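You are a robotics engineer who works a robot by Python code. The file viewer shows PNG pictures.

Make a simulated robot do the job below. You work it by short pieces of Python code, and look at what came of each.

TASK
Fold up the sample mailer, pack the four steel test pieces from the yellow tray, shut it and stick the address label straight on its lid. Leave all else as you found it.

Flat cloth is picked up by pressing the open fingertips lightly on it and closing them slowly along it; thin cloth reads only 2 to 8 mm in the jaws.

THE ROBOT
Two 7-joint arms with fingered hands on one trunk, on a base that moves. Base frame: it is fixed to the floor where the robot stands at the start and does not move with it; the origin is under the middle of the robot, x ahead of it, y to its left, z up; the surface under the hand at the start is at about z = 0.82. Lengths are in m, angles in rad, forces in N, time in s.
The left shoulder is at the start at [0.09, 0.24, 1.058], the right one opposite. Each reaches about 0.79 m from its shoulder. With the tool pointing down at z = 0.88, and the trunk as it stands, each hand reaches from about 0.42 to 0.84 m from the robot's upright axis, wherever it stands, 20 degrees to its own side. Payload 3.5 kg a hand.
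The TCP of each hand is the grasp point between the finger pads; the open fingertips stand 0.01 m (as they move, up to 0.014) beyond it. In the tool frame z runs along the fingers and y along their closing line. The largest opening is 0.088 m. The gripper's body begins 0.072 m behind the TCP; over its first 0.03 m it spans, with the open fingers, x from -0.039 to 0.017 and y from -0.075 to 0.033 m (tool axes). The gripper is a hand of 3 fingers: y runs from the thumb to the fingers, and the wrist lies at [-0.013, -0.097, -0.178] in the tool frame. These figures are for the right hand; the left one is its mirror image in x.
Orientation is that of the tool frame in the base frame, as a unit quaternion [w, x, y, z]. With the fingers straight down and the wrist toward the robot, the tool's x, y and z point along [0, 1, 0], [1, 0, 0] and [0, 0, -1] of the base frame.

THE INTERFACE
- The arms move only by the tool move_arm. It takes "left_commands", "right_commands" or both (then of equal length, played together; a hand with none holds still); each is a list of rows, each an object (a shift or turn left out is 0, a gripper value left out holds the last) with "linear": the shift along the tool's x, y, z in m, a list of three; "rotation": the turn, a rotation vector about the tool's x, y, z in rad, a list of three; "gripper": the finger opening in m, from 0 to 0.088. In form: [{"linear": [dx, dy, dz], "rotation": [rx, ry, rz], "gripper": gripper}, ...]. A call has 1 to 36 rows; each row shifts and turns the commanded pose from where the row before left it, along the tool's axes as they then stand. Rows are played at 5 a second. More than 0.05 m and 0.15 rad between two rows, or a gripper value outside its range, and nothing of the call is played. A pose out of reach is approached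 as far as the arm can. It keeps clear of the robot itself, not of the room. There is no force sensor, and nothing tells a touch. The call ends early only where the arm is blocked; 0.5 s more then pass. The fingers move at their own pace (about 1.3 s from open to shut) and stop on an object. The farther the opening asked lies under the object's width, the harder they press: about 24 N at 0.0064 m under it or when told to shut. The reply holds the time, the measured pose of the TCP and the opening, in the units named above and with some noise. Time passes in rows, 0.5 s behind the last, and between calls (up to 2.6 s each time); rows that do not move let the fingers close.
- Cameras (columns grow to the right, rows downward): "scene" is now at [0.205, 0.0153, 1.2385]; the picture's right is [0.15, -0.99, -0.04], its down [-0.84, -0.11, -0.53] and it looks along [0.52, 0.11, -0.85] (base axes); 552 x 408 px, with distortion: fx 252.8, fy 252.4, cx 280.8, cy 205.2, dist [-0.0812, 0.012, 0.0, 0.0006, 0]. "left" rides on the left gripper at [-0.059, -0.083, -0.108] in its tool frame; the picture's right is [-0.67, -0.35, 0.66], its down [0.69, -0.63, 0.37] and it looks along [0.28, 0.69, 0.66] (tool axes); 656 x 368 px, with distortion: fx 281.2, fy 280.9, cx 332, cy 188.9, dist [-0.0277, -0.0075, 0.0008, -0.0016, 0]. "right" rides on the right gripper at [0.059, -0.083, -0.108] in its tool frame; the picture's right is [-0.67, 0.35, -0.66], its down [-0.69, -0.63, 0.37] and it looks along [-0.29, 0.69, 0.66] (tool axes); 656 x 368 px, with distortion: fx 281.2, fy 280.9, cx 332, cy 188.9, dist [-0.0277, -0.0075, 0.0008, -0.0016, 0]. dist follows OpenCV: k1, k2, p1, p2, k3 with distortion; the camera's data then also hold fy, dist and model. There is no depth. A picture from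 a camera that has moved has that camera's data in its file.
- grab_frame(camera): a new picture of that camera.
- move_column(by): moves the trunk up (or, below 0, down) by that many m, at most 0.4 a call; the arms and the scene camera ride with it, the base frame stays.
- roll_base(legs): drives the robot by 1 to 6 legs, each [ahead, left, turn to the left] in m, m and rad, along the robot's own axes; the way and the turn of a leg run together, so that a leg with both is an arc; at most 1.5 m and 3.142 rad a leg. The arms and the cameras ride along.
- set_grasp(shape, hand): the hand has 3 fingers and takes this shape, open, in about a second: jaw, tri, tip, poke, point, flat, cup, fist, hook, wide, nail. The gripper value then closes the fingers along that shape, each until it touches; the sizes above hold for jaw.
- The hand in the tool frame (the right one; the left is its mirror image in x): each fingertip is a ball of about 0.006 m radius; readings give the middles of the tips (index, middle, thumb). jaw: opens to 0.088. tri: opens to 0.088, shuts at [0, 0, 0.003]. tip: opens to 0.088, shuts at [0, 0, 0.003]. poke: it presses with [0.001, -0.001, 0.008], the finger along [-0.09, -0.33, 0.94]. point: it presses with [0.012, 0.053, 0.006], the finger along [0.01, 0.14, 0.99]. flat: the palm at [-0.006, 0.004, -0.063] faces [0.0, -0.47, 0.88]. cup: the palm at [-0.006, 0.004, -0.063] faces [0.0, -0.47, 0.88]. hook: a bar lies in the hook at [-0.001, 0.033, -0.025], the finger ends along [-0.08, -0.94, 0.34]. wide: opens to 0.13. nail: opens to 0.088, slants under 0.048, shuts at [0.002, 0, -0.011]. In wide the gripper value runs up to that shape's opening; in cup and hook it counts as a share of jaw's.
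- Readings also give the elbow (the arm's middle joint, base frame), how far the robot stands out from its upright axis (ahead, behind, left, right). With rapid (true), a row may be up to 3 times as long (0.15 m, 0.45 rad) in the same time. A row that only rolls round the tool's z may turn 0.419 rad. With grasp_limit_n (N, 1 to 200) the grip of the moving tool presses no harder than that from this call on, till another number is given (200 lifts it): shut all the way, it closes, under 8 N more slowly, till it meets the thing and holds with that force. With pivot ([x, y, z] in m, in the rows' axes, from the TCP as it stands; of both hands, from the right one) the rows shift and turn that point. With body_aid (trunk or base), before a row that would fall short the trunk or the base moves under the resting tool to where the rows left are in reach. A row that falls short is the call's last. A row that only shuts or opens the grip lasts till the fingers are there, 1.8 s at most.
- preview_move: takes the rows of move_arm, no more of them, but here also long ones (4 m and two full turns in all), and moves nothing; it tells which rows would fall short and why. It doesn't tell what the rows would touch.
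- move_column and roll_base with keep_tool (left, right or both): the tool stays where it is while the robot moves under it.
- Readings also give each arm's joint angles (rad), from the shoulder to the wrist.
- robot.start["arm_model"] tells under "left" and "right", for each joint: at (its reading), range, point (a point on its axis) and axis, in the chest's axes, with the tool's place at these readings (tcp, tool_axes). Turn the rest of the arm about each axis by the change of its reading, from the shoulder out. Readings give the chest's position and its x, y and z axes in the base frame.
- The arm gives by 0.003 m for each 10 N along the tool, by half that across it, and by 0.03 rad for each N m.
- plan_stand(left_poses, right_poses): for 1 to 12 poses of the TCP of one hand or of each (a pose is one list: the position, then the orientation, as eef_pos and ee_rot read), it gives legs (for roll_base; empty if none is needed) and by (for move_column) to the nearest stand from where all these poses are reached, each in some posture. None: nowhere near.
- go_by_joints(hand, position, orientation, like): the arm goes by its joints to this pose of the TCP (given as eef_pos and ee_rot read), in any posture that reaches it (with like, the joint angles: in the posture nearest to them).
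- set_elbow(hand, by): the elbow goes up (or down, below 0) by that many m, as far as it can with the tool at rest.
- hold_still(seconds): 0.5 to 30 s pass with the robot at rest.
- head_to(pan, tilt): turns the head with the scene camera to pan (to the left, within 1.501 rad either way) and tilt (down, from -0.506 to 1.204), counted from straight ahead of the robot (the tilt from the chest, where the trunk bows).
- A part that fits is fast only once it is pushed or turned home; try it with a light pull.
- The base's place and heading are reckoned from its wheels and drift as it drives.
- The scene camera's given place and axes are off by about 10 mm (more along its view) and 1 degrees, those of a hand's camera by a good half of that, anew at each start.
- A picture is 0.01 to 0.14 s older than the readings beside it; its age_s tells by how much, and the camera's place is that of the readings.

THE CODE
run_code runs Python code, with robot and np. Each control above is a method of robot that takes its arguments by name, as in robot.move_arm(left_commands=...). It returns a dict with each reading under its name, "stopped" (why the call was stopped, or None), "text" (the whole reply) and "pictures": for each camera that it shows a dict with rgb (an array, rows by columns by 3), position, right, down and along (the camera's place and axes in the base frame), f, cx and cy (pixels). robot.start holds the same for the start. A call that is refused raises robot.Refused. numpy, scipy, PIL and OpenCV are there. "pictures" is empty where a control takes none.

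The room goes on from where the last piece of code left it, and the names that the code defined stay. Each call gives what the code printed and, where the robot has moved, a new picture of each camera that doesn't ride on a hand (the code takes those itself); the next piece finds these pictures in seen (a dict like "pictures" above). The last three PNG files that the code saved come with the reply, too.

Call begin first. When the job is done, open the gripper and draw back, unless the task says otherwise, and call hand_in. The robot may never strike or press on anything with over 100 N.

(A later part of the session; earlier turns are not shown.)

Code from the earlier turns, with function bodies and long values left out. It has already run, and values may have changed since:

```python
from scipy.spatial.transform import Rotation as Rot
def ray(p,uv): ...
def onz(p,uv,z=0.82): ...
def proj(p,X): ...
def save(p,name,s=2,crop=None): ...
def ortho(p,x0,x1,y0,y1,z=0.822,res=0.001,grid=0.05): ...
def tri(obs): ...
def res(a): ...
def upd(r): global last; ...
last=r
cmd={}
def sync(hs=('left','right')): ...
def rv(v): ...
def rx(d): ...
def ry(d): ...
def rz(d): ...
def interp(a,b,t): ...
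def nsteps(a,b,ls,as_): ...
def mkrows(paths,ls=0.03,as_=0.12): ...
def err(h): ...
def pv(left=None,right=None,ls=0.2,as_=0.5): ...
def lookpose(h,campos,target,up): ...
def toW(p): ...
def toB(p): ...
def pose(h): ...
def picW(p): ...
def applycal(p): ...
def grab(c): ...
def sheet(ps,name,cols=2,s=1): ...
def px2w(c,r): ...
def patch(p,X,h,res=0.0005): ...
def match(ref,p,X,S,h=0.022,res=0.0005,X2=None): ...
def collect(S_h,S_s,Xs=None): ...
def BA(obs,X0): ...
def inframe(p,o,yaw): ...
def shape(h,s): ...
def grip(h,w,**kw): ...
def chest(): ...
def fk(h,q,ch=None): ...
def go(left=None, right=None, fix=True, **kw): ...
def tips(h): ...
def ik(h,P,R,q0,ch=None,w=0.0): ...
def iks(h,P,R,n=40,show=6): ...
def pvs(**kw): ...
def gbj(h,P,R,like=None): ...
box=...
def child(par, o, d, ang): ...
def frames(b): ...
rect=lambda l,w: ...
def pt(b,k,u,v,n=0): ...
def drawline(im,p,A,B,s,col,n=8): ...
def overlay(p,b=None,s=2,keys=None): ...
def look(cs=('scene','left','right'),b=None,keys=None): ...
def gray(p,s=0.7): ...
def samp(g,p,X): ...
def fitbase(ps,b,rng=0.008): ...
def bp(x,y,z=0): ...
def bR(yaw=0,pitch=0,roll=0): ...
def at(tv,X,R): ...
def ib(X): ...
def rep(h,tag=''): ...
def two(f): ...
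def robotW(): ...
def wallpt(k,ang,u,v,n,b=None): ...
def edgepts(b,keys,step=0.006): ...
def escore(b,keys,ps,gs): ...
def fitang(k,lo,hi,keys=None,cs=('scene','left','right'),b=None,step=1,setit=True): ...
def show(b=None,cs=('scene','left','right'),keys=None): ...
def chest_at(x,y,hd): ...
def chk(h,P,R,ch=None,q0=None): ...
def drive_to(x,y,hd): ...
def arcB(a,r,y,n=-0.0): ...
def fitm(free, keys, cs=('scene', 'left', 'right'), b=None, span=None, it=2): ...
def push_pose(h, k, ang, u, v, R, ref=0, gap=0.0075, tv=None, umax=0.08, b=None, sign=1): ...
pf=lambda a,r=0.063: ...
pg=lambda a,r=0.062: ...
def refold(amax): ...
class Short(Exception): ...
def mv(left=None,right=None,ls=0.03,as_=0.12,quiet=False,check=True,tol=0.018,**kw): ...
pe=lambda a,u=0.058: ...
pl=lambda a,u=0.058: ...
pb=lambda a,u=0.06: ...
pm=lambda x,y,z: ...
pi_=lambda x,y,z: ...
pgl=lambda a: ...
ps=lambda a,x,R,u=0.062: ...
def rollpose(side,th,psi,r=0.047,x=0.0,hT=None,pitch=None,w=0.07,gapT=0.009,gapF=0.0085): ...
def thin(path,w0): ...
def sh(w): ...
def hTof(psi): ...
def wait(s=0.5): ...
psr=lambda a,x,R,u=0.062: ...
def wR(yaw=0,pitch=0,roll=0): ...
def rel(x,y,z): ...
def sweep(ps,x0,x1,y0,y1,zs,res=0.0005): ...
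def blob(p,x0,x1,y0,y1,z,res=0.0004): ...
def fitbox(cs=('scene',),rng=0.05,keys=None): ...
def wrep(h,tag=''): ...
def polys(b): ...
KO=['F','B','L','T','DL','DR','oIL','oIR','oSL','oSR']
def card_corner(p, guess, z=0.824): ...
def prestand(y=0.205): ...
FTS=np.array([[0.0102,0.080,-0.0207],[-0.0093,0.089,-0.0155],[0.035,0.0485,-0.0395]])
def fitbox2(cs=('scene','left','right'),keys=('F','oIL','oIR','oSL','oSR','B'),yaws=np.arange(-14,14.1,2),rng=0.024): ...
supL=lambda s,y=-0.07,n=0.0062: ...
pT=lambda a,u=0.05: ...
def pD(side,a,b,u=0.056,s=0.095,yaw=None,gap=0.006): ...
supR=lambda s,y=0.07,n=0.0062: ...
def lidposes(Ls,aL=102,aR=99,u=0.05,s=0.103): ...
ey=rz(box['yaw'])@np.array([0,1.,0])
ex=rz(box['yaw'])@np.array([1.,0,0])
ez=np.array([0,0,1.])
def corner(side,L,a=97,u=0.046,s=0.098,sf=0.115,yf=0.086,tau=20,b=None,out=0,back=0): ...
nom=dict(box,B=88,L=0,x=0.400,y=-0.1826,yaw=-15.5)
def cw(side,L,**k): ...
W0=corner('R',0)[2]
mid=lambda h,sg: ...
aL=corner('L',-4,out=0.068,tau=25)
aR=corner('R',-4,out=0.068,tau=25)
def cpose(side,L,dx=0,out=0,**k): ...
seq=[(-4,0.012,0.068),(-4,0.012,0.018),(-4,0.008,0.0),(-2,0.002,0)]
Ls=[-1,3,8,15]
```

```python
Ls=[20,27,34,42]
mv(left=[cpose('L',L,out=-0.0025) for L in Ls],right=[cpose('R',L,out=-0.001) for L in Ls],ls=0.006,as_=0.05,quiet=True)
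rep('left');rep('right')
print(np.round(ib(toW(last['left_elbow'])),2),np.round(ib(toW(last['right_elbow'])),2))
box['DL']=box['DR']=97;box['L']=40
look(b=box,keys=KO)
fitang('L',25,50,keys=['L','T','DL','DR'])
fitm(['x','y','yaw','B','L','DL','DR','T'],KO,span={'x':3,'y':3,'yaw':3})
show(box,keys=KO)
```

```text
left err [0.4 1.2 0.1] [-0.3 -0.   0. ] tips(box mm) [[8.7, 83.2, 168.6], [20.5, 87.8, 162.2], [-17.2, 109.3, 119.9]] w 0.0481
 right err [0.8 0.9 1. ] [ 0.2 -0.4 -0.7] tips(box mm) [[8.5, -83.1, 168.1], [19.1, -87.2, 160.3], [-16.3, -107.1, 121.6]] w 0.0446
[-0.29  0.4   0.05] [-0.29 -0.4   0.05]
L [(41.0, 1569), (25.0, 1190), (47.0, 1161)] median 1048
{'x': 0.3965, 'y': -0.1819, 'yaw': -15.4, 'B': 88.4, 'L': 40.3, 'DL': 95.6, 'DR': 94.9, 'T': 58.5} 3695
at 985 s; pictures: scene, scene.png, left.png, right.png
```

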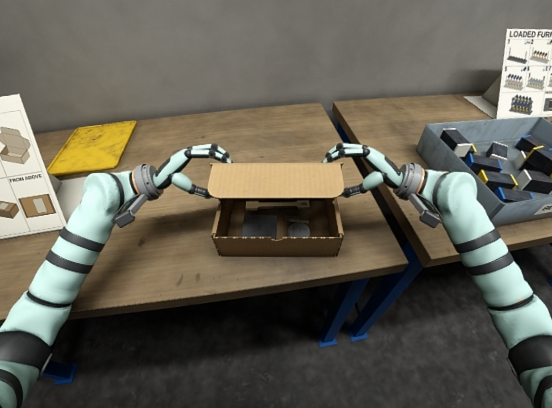

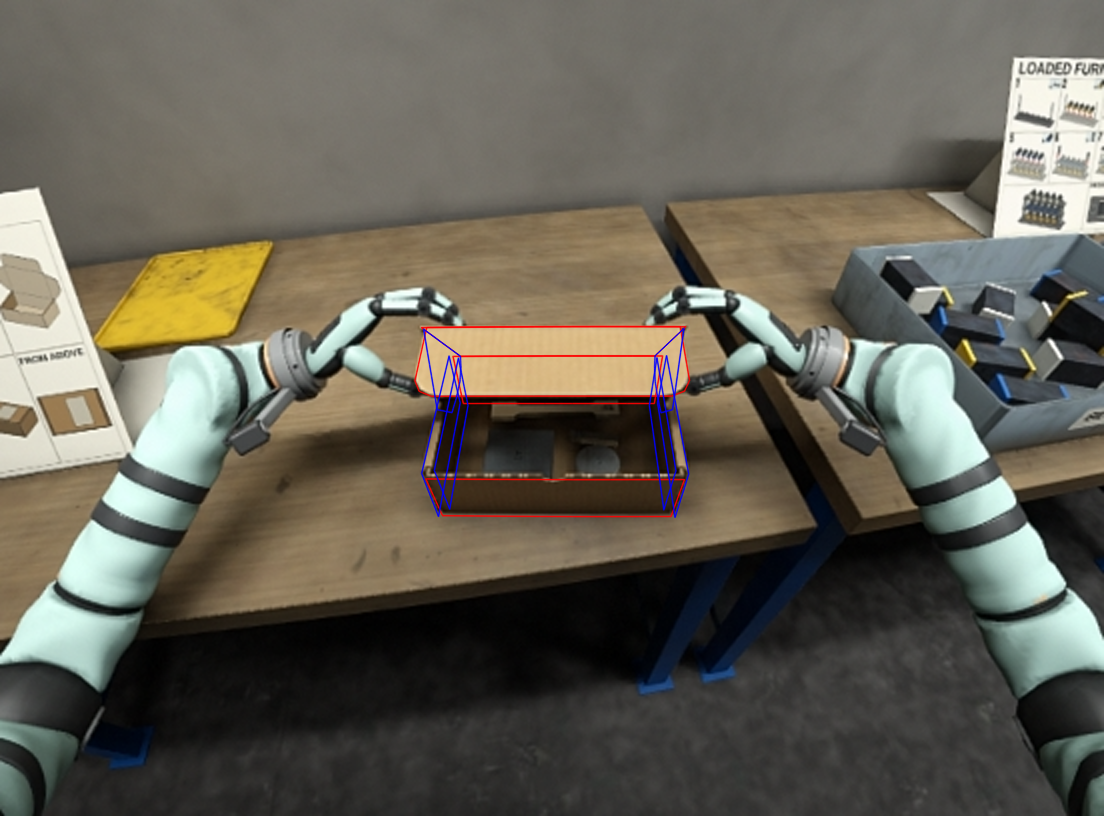

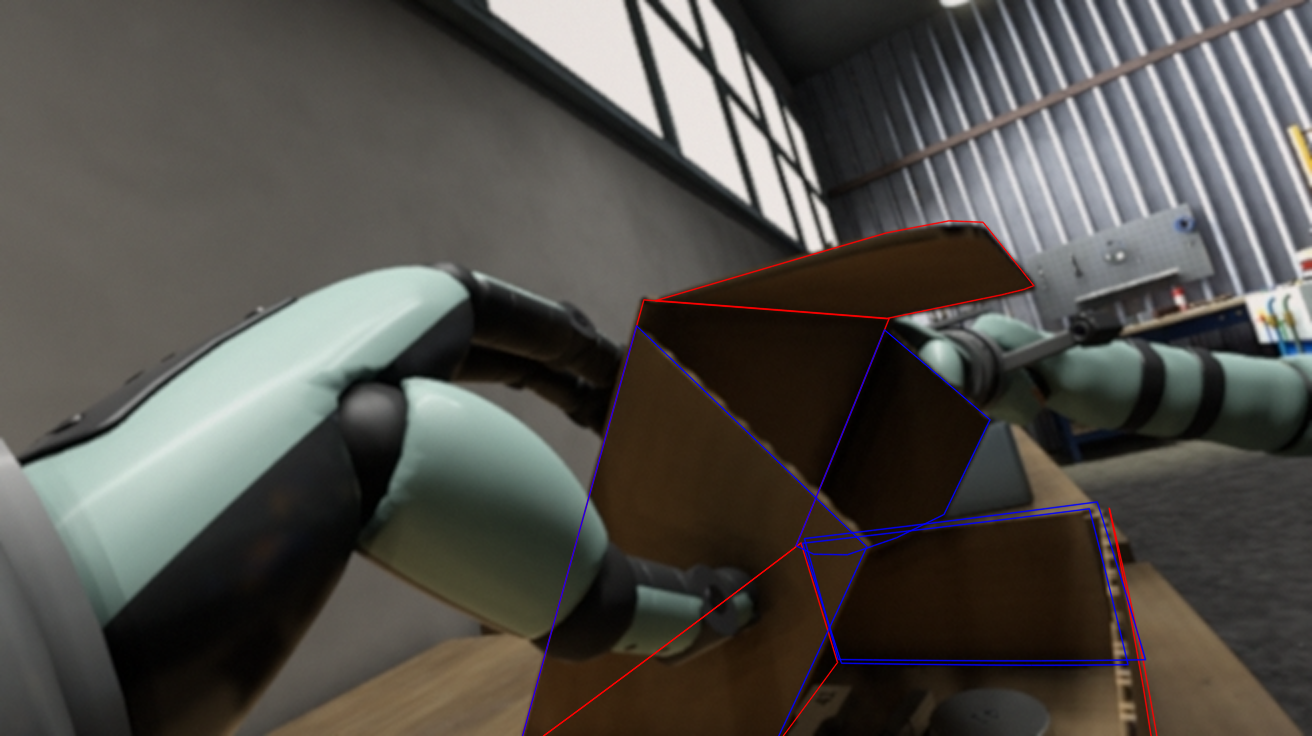

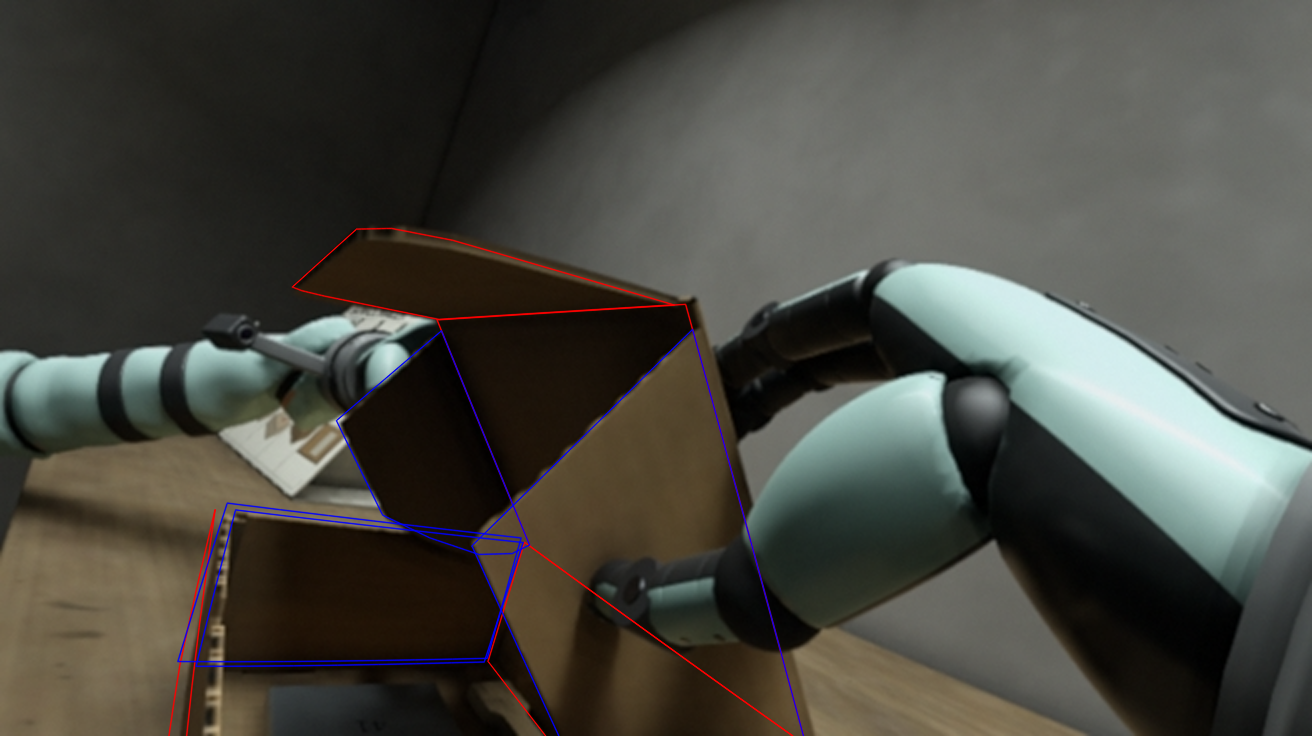

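```python
box['x']=0.400; box['y']=-0.1826
def idx_in_lid(h,L):
    Rl,t=frames(dict(nom,L=L))['L']; P,R=cmd[h]; tv=np.array(last[h+'_fingertips'])[0]
    return Rl.T@(P+R@tv-t),tv
IL_,tvL=idx_in_lid('left',42); IR_,tvR=idx_in_lid('right',42); print(IL_,IR_)
RL42=cmd['left'][1].copy(); RR42=cmd['right'][1].copy()
def axrot(ax,deg): return Rot.from_rotvec(np.array(ax)*np.radians(deg)).as_matrix()
def hold(h,L,tilt=0,ds=0,dv=0):
    I,tv,R,sg=(IL_,tvL,RL42,-1) if h=='left' else (IR_,tvR,RR42,1)
    # tilt: raise the wrist (turn about the box's x axis)
    return at(tv,pt(dict(nom,L=L),'L',I[0]+ds,I[1]+sg*dv,I[2]),axrot(ex,-sg*tilt)@R)
for h in ('left','right'):
    for L,t_ in((48,8),(55,18)):
        P,R=hold(h,L,t_); tv=np.array(last[h+'_fingertips']); print(h,L,np.round(ib(P+tv@R.T)*1000).tolist(),'wrist',np.round(ib(P+R@[0,-0.097,-0.178]),3),chk(h,P,R))
Rt2=bR(30,4)
for a,L in((55,55),(102,60),(100,68)):
    P,R=push_pose('right','T',a,0.05,0.0,Rt2,ref=1,gap=0.0085,tv=FTS[:2],b=dict(nom,L=L),umax=0.075)
    print(a,L,np.round(ib(P+FTS@R.T)*1000).tolist(),chk('right',P,R))
print(pvs(left=[hold('left',48,8),hold('left',55,18)],right=[hold('right',48,8),hold('right',55,18)]))
```

```text
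[ 0.1181  0.0816 -0.0048] [ 0.1173 -0.0842 -0.0036]
left 48 [[-1.0, 82.0, 160.0], [10.0, 87.0, 155.0], [-27.0, 114.0, 116.0]] wrist [-0.058  0.296  0.171] e0.000 m0.53 q4 1.73 elbow [0.23 0.29 0.9 ]
left 55 [[-11.0, 82.0, 150.0], [1.0, 88.0, 145.0], [-37.0, 122.0, 112.0]] wrist [-0.068  0.291  0.197] e0.000 m0.63 q4 1.80 elbow [0.24 0.32 0.93]
right 48 [[-2.0, -84.0, 159.0], [9.0, -89.0, 152.0], [-27.0, -115.0, 116.0]] wrist [-0.059 -0.297  0.17 ] e0.000 m0.58 q4 1.75 elbow [ 0.01 -0.51  0.89]
right 55 [[-12.0, -84.0, 148.0], [-1.0, -90.0, 142.0], [-36.0, -122.0, 112.0]] wrist [-0.069 -0.292  0.196] e0.000 m0.68 q4 1.82 elbow [ 0.01 -0.53  0.92]
55 55 [[-107.0, 12.0, 162.0], [-89.0, 0.0, 157.0], [-148.0, 17.0, 178.0]] e0.005 m0.03 q4 2.48 elbow [ 0.14 -0.43  0.94]
102 60 [[-90.0, 12.0, 114.0], [-72.0, 0.0, 110.0], [-130.0, 17.0, 131.0]] e0.000 m0.06 q4 2.45 elbow [ 0.11 -0.47  0.94]
100 68 [[-95.0, 12.0, 94.0], [-77.0, 0.0, 89.0], [-135.0, 17.0, 110.0]] e0.000 m0.05 q4 2.46 elbow [ 0.09 -0.45  0.9 ]
every row is in reach
at 985 s; pictures: scene
```

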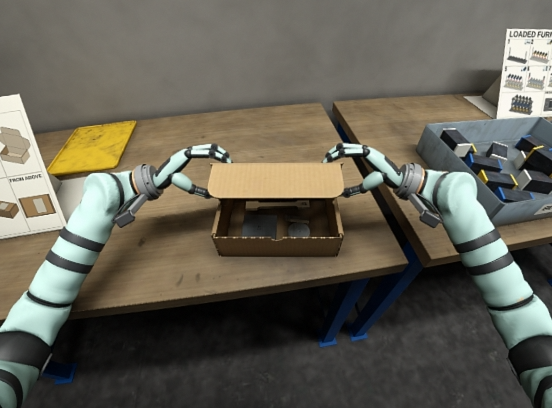

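```python
mv(left=[hold('left',48,8),hold('left',55,18)],right=[hold('right',48,8),hold('right',55,18)],ls=0.005,as_=0.05,quiet=True)
P,R=cmd['right']
mv(right=[(P+np.array([0,0,0.015])+0.008*ex-0.012*ey,R),(P+0.03*ez-0.06*ey+0.008*ex,R)],ls=0.01,quiet=True)
rep('left');rep('right')
box['DL']=box['DR']=90;box['L']=53
look(b=box,keys=KO)
fitang('L',35,65,keys=['L','T','DL','DR'])
fitm(['L','T','F'],KO)
show(box,keys=KO)
for yw,pi in((45,-8),(50,0),(55,-5),(40,-15)):
  Rt2=bR(yw,pi)
  for a,L in((55,55),(102,60),(100,68)):
    P,R=push_pose('right','T',a,0.05,0.0,Rt2,ref=1,gap=0.0085,tv=FTS[:2],b=dict(nom,L=L),umax=0.075)
    print(yw,pi,a,L,np.round(ib(P+FTS@R.T)*1000).tolist(),chk('right',P,R))
```

```text
left err [-0.2 -0.2  0.2] [-0.1 -0.   0.2] tips(box mm) [[-10.9, 81.8, 151.5], [1.6, 86.7, 147.0], [-38.3, 122.2, 112.5]] w 0.0503
 right err [-0.2  1.  -0.5] [ 0.3 -0.3 -0.3] tips(box mm) [[-2.9, -141.8, 180.0], [9.6, -146.9, 175.8], [-30.2, -182.1, 141.4]] w 0.0507
L [(53.0, 2053), (42.0, 1483), (35.0, 1339)] median 1291
{'L': 53.0, 'T': 55.0, 'F': 88.9} 4175
45 -8 55 55 [[-109.0, 8.0, 164.0], [-89.0, 0.0, 157.0], [-147.0, 5.0, 187.0]] e0.000 m0.18 q4 2.33 elbow [ 0.11 -0.52  1.13]
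45 -8 102 60 [[-91.0, 8.0, 116.0], [-72.0, 0.0, 110.0], [-129.0, 5.0, 139.0]] e0.000 m0.21 q4 2.30 elbow [ 0.11 -0.52  1.08]
45 -8 100 68 [[-96.0, 8.0, 96.0], [-77.0, 0.0, 89.0], [-134.0, 5.0, 119.0]] e0.000 m0.19 q4 2.32 elbow [ 0.11 -0.52  1.06]
50 0 55 55 [[-110.0, 6.0, 163.0], [-89.0, 0.0, 157.0], [-149.0, -2.0, 181.0]] e0.000 m0.11 q4 2.41 elbow [ 0.08 -0.54  1.09]
50 0 102 60 [[-92.0, 6.0, 115.0], [-72.0, 0.0, 110.0], [-132.0, -2.0, 134.0]] e0.000 m0.15 q4 2.36 elbow [ 0.08 -0.54  1.05]
50 0 100 68 [[-98.0, 6.0, 94.0], [-77.0, 0.0, 89.0], [-137.0, -2.0, 113.0]] e0.000 m0.14 q4 2.38 elbow [ 0.08 -0.54  1.03]
55 -5 55 55 [[-110.0, 4.0, 163.0], [-89.0, 0.0, 157.0], [-148.0, -6.0, 185.0]] e0.000 m0.20 q4 2.31 elbow [ 0.09 -0.54  1.11]
55 -5 102 60 [[-93.0, 4.0, 116.0], [-72.0, 0.0, 110.0], [-130.0, -6.0, 137.0]] e0.000 m0.24 q4 2.28 elbow [ 0.09 -0.54  1.07]
55 -5 100 68 [[-98.0, 4.0, 95.0], [-77.0, 0.0, 89.0], [-135.0, -6.0, 117.0]] e0.000 m0.21 q4 2.30 elbow [ 0.09 -0.54  1.05]
40 -15 55 55 [[-108.0, 10.0, 165.0], [-89.0, 0.0, 157.0], [-143.0, 13.0, 191.0]] e0.000 m0.28 q4 2.24 elbow [ 0.12 -0.5   1.15]
40 -15 102 60 [[-90.0, 10.0, 117.0], [-72.0, 0.0, 110.0], [-125.0, 13.0, 144.0]] e0.000 m0.29 q4 2.22 elbow [ 0.13 -0.5   1.11]
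40 -15 100 68 [[-95.0, 10.0, 96.0], [-77.0, 0.0, 89.0], [-130.0, 13.0, 123.0]] e0.000 m0.27 q4 2.25 elbow [ 0.13 -0.5   1.09]
at 989 s; pictures: scene, scene.png, left.png, right.png
```

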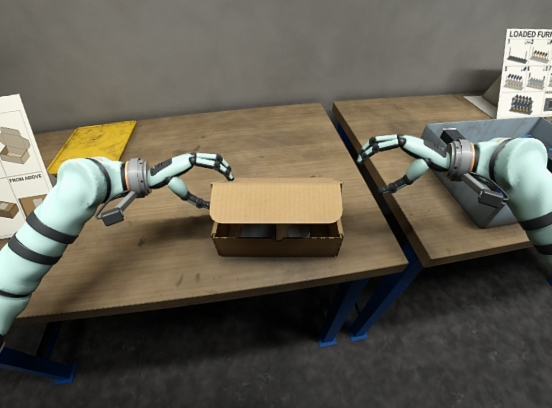

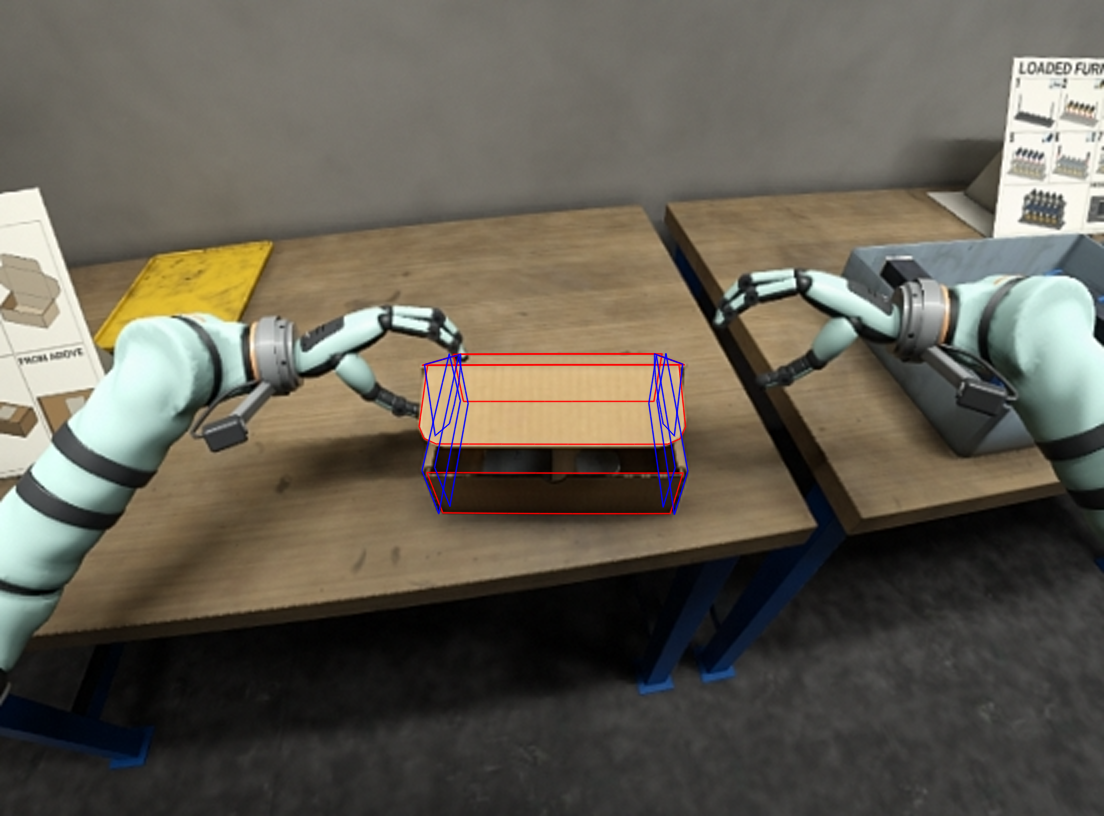

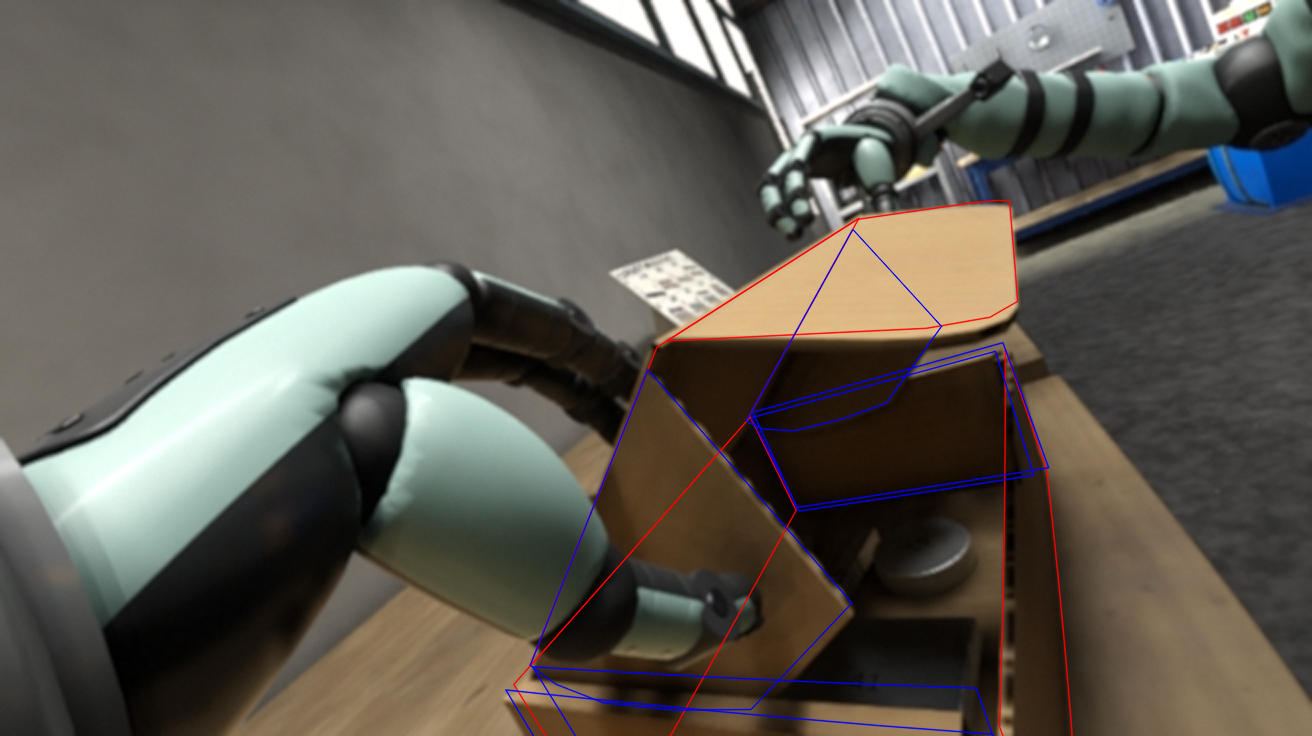

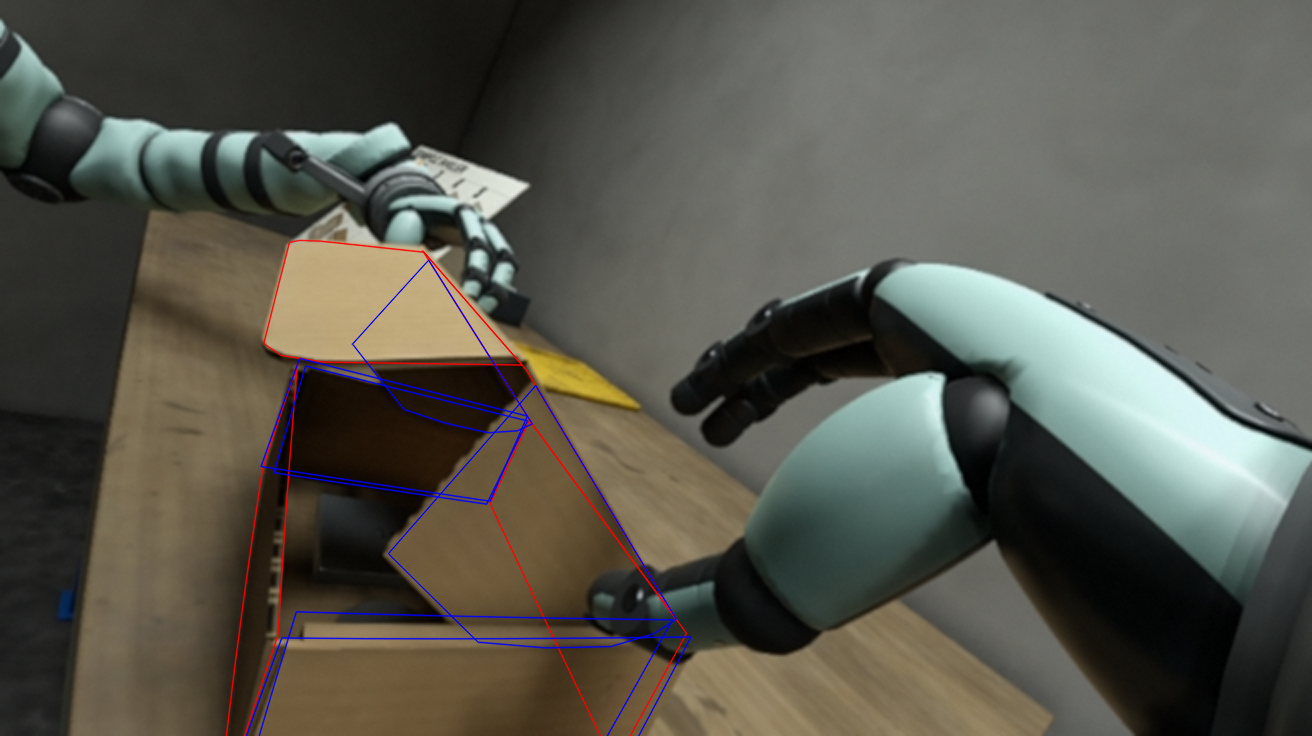

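```python
P,R=cmd['right']
mv(right=(P+0.03*ez-0.01*ey,R),quiet=True)
shape('right','flat')
Rt2=bR(42,-10)
def tk(a,L,u=0.05,v=0.0,gap=0.0085): return push_pose('right','T',a,u,v,Rt2,ref=1,gap=gap,tv=FTS[:2],b=dict(nom,L=L),umax=0.075)
w1=at(FTS[1],bp(-0.05,-0.13,0.235),Rt2); w2=at(FTS[1],bp(-0.09,-0.02,0.215),Rt2)
mv(right=[w1,w2,tk(45,53.5,u=0.048)],ls=0.02,as_=0.1,quiet=True)
rep('left');rep('right'); print(np.round(ib(toW(last['right_elbow'])),2))
look(b=box,keys=KO)
```

```text
left err [-1.1  0.8  1.1] [-0.1 -0.1  0.1] tips(box mm) [[-10.5, 81.7, 153.5], [0.5, 87.3, 148.0], [-39.3, 122.9, 113.4]] w 0.0508
 right err [0.7 2.7 0.2] [-0.1 -0.3 -0.4] tips(box mm) [[-104.3, 11.6, 177.6], [-84.4, 2.7, 172.1], [-142.0, 10.0, 201.6]] w 0.0807
[-0.19 -0.39  0.32]
at 995 s; pictures: scene, scene.png, left.png, right.png
```

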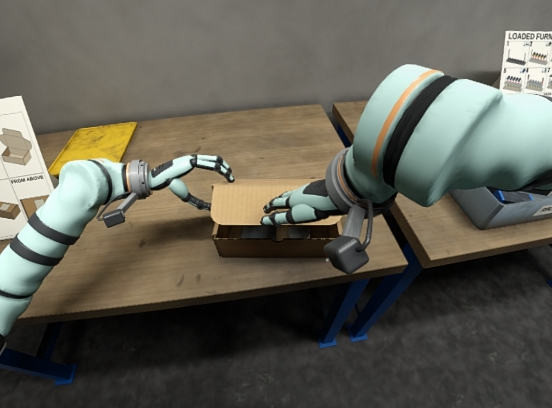

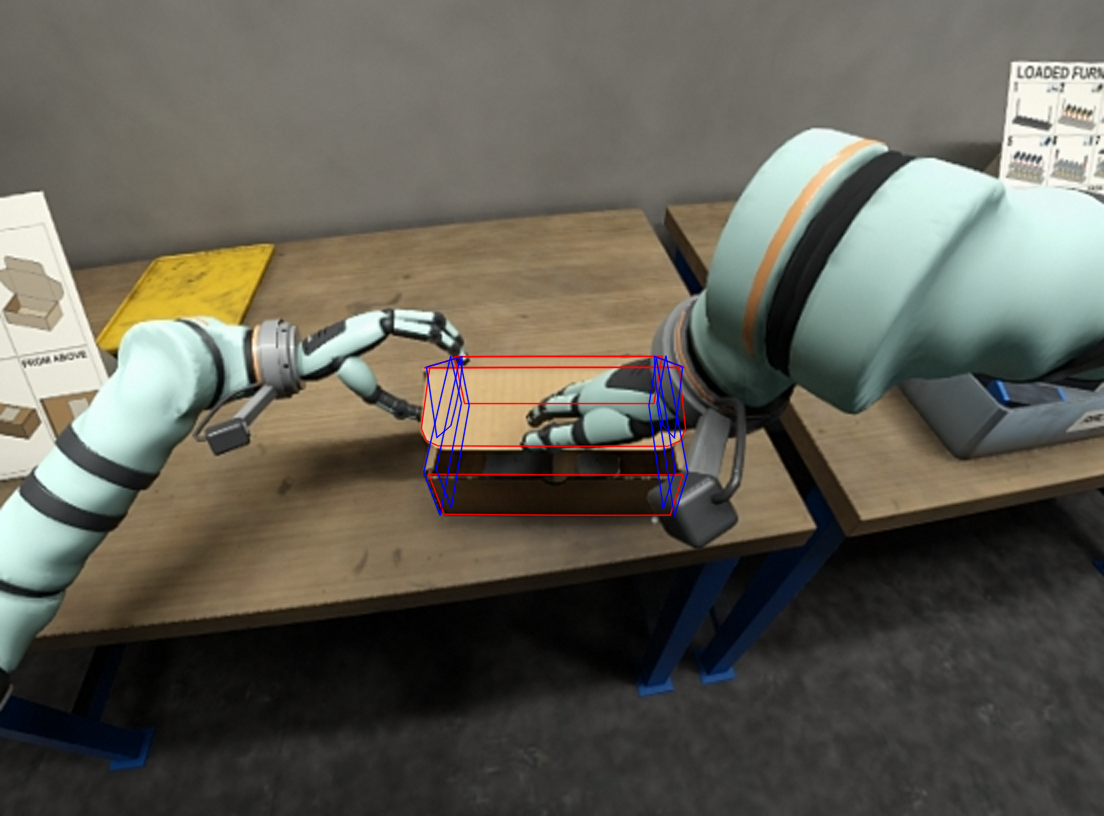

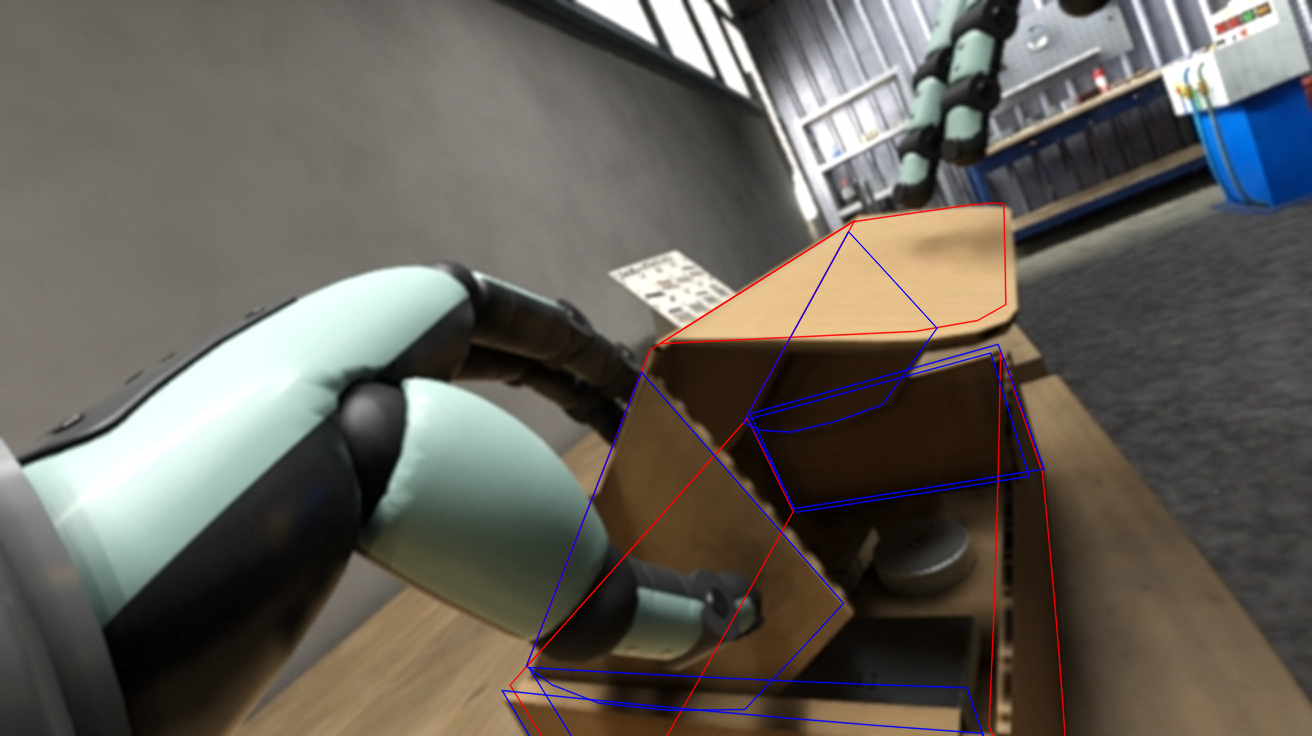

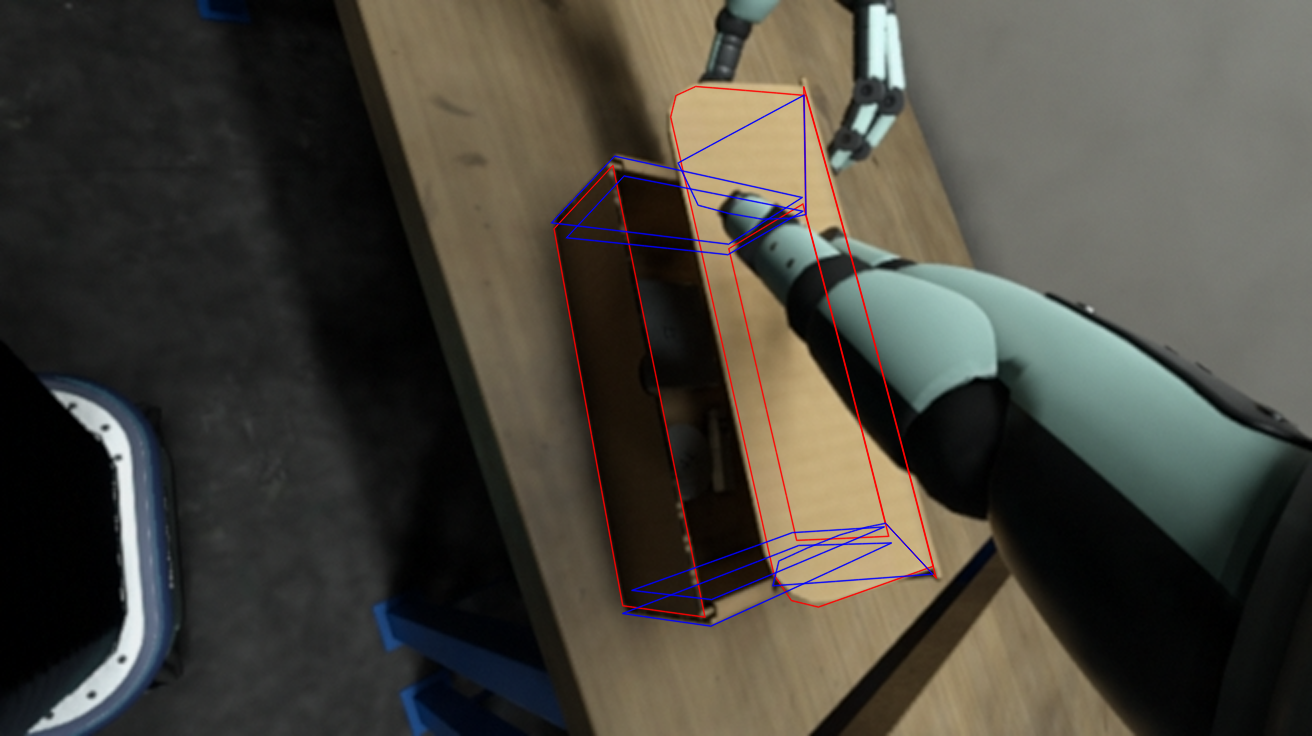

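```python
mv(right=[tk(a,53.5,u=0.047) for a in (55,62,70,78,85,92)],ls=0.006,quiet=True)
rep('left');rep('right')
box['T']=88
look(b=box,keys=KO)
fitang('L',45,70,keys=['L','DL','DR']); fitang('T',65,105,keys=['T','oT'])
fitm(['x','y','yaw','L','T','F'],KO,span={'x':4,'y':3,'yaw':3})
show(box,keys=KO)
```

```text
left err [-1.5  0.7  1. ] [-0.1 -0.1  0.1] tips(box mm) [[-11.9, 80.4, 153.8], [0.2, 87.1, 147.9], [-39.6, 122.7, 113.3]] w 0.0499
 right err [-0.   2.8  0. ] [ 0.1 -0.8 -0.3] tips(box mm) [[-91.4, 11.5, 142.5], [-73.9, 3.2, 137.1], [-129.3, 9.8, 166.2]] w 0.0807
L [(55.0, 1100), (45.0, 1061), (51.0, 1003)] median 941
T [(84.0, 1282), (105.0, 615)] median 1007
{'x': 0.3979, 'y': -0.1819, 'yaw': -15.4, 'L': 55.0, 'T': 86.1, 'F': 89.6} 4412
at 998 s; pictures: scene, scene.png, left.png, right.png
```

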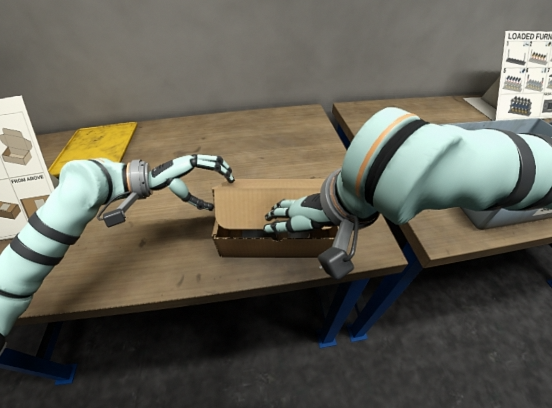

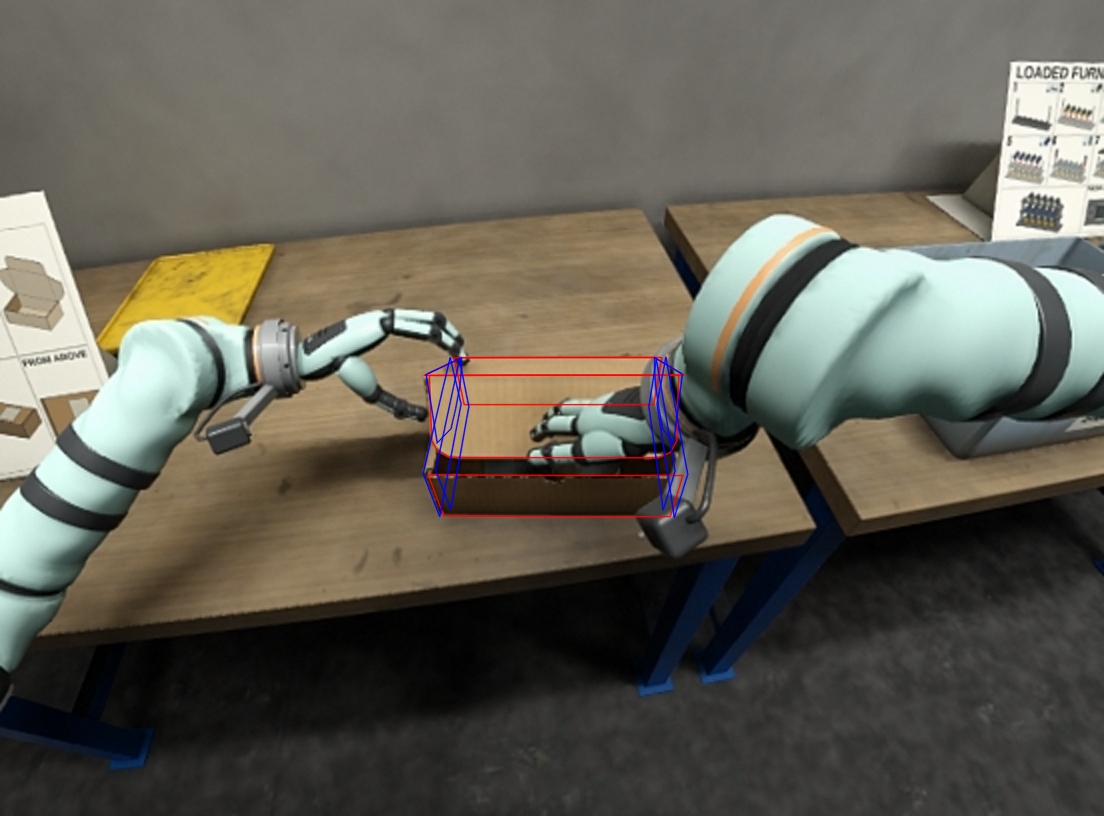

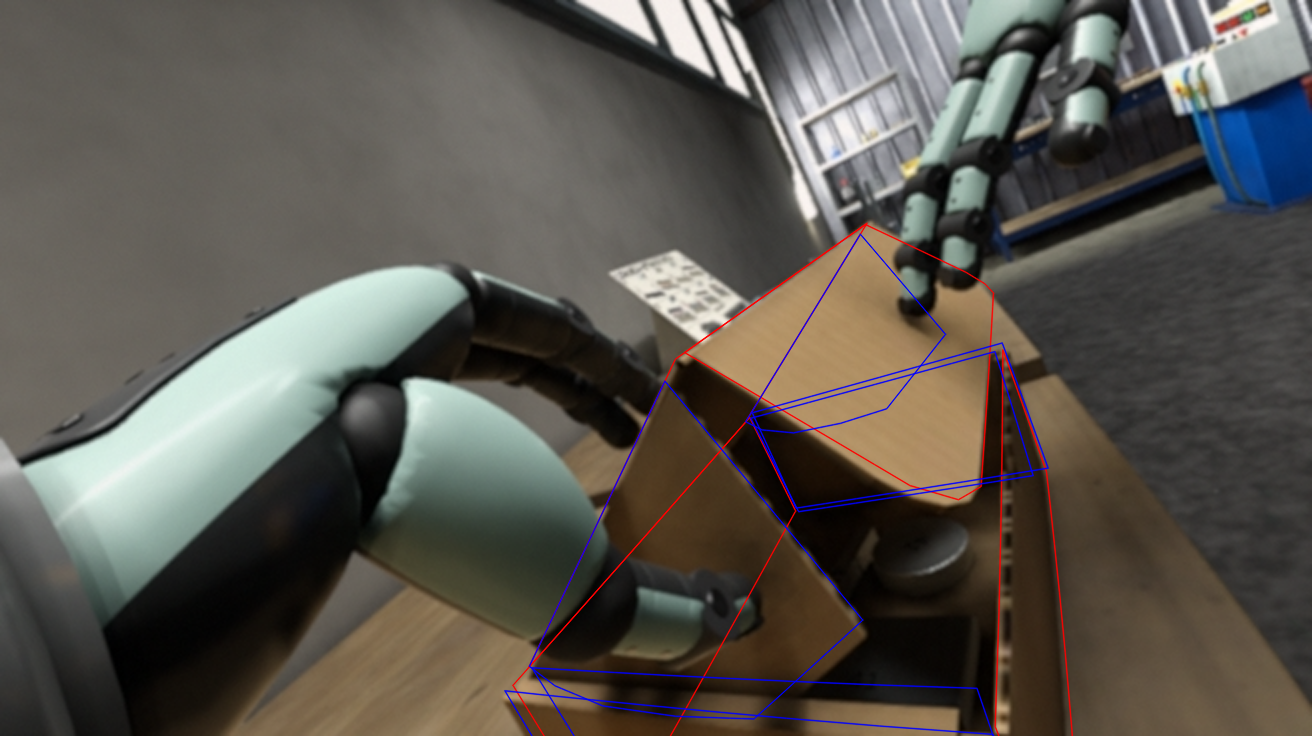

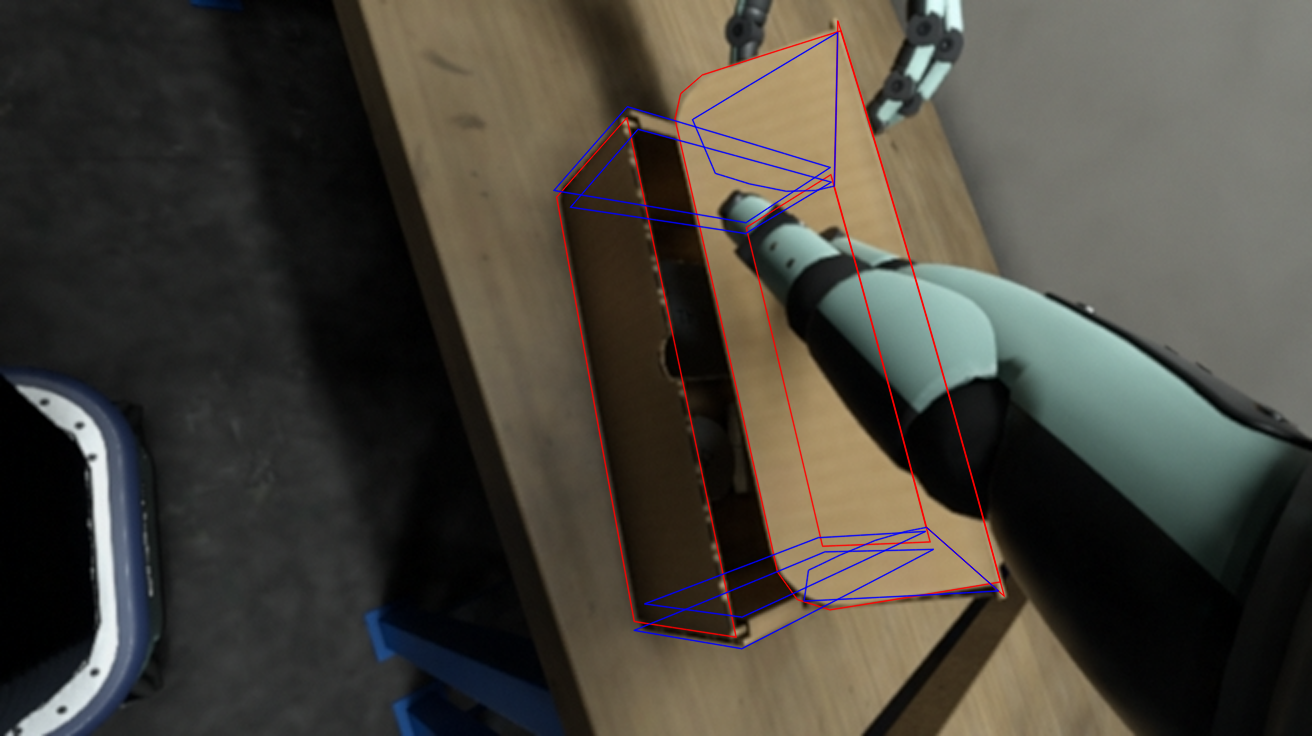

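```python
box['x']=0.3995
seq=[(97,54.5,56,19),(103,56,58,21),(107,59,61,24)]
mv(right=[tk(a,L,u=0.048) for a,L,_,_ in seq],left=[hold('left',L,t_) for _,_,L,t_ in seq],ls=0.004,quiet=True)
rep('left');rep('right')
box['T']=101; box['L']=60
look(b=box,keys=KO)
fitang('L',52,70,keys=['L','DL','DR']); fitang('T',85,115,keys=['T','oT'])
fitm(['x','y','yaw','L','T','F'],KO,span={'x':4,'y':3,'yaw':3})
print('tuck tip',np.round(ib(pt(box,'T',0.0695,0,-0.0025))*1000,1),'wall top inner',np.round(ib(pt(box,'F',0.0745,0,0))*1000,1))
show(box,keys=KO)
```

```text
left err [-1.7  0.5 -0.1] [-0.2  0.   0.1] tips(box mm) [[-18.8, 79.4, 142.6], [-6.7, 86.6, 137.4], [-46.5, 125.5, 106.7]] w 0.0499
 right err [0.2 2.9 1.1] [ 0.2 -0.9 -0. ] tips(box mm) [[-85.8, 11.4, 121.1], [-67.8, 2.6, 114.7], [-123.8, 9.4, 144.7]] w 0.0807
L [(61.0, 1340), (55.0, 1094), (70.0, 925)] median 1054
T [(106.0, 1545), (86.0, 1017)] median 918
{'x': 0.3988, 'y': -0.1819, 'yaw': -15.4, 'L': 61.0, 'T': 106.0, 'F': 89.6} 4813
tuck tip [-69.   -0.   84.2] wall top inner [-78.    0.   73.8]
at 1000 s; pictures: scene, scene.png, left.png, right.png
```

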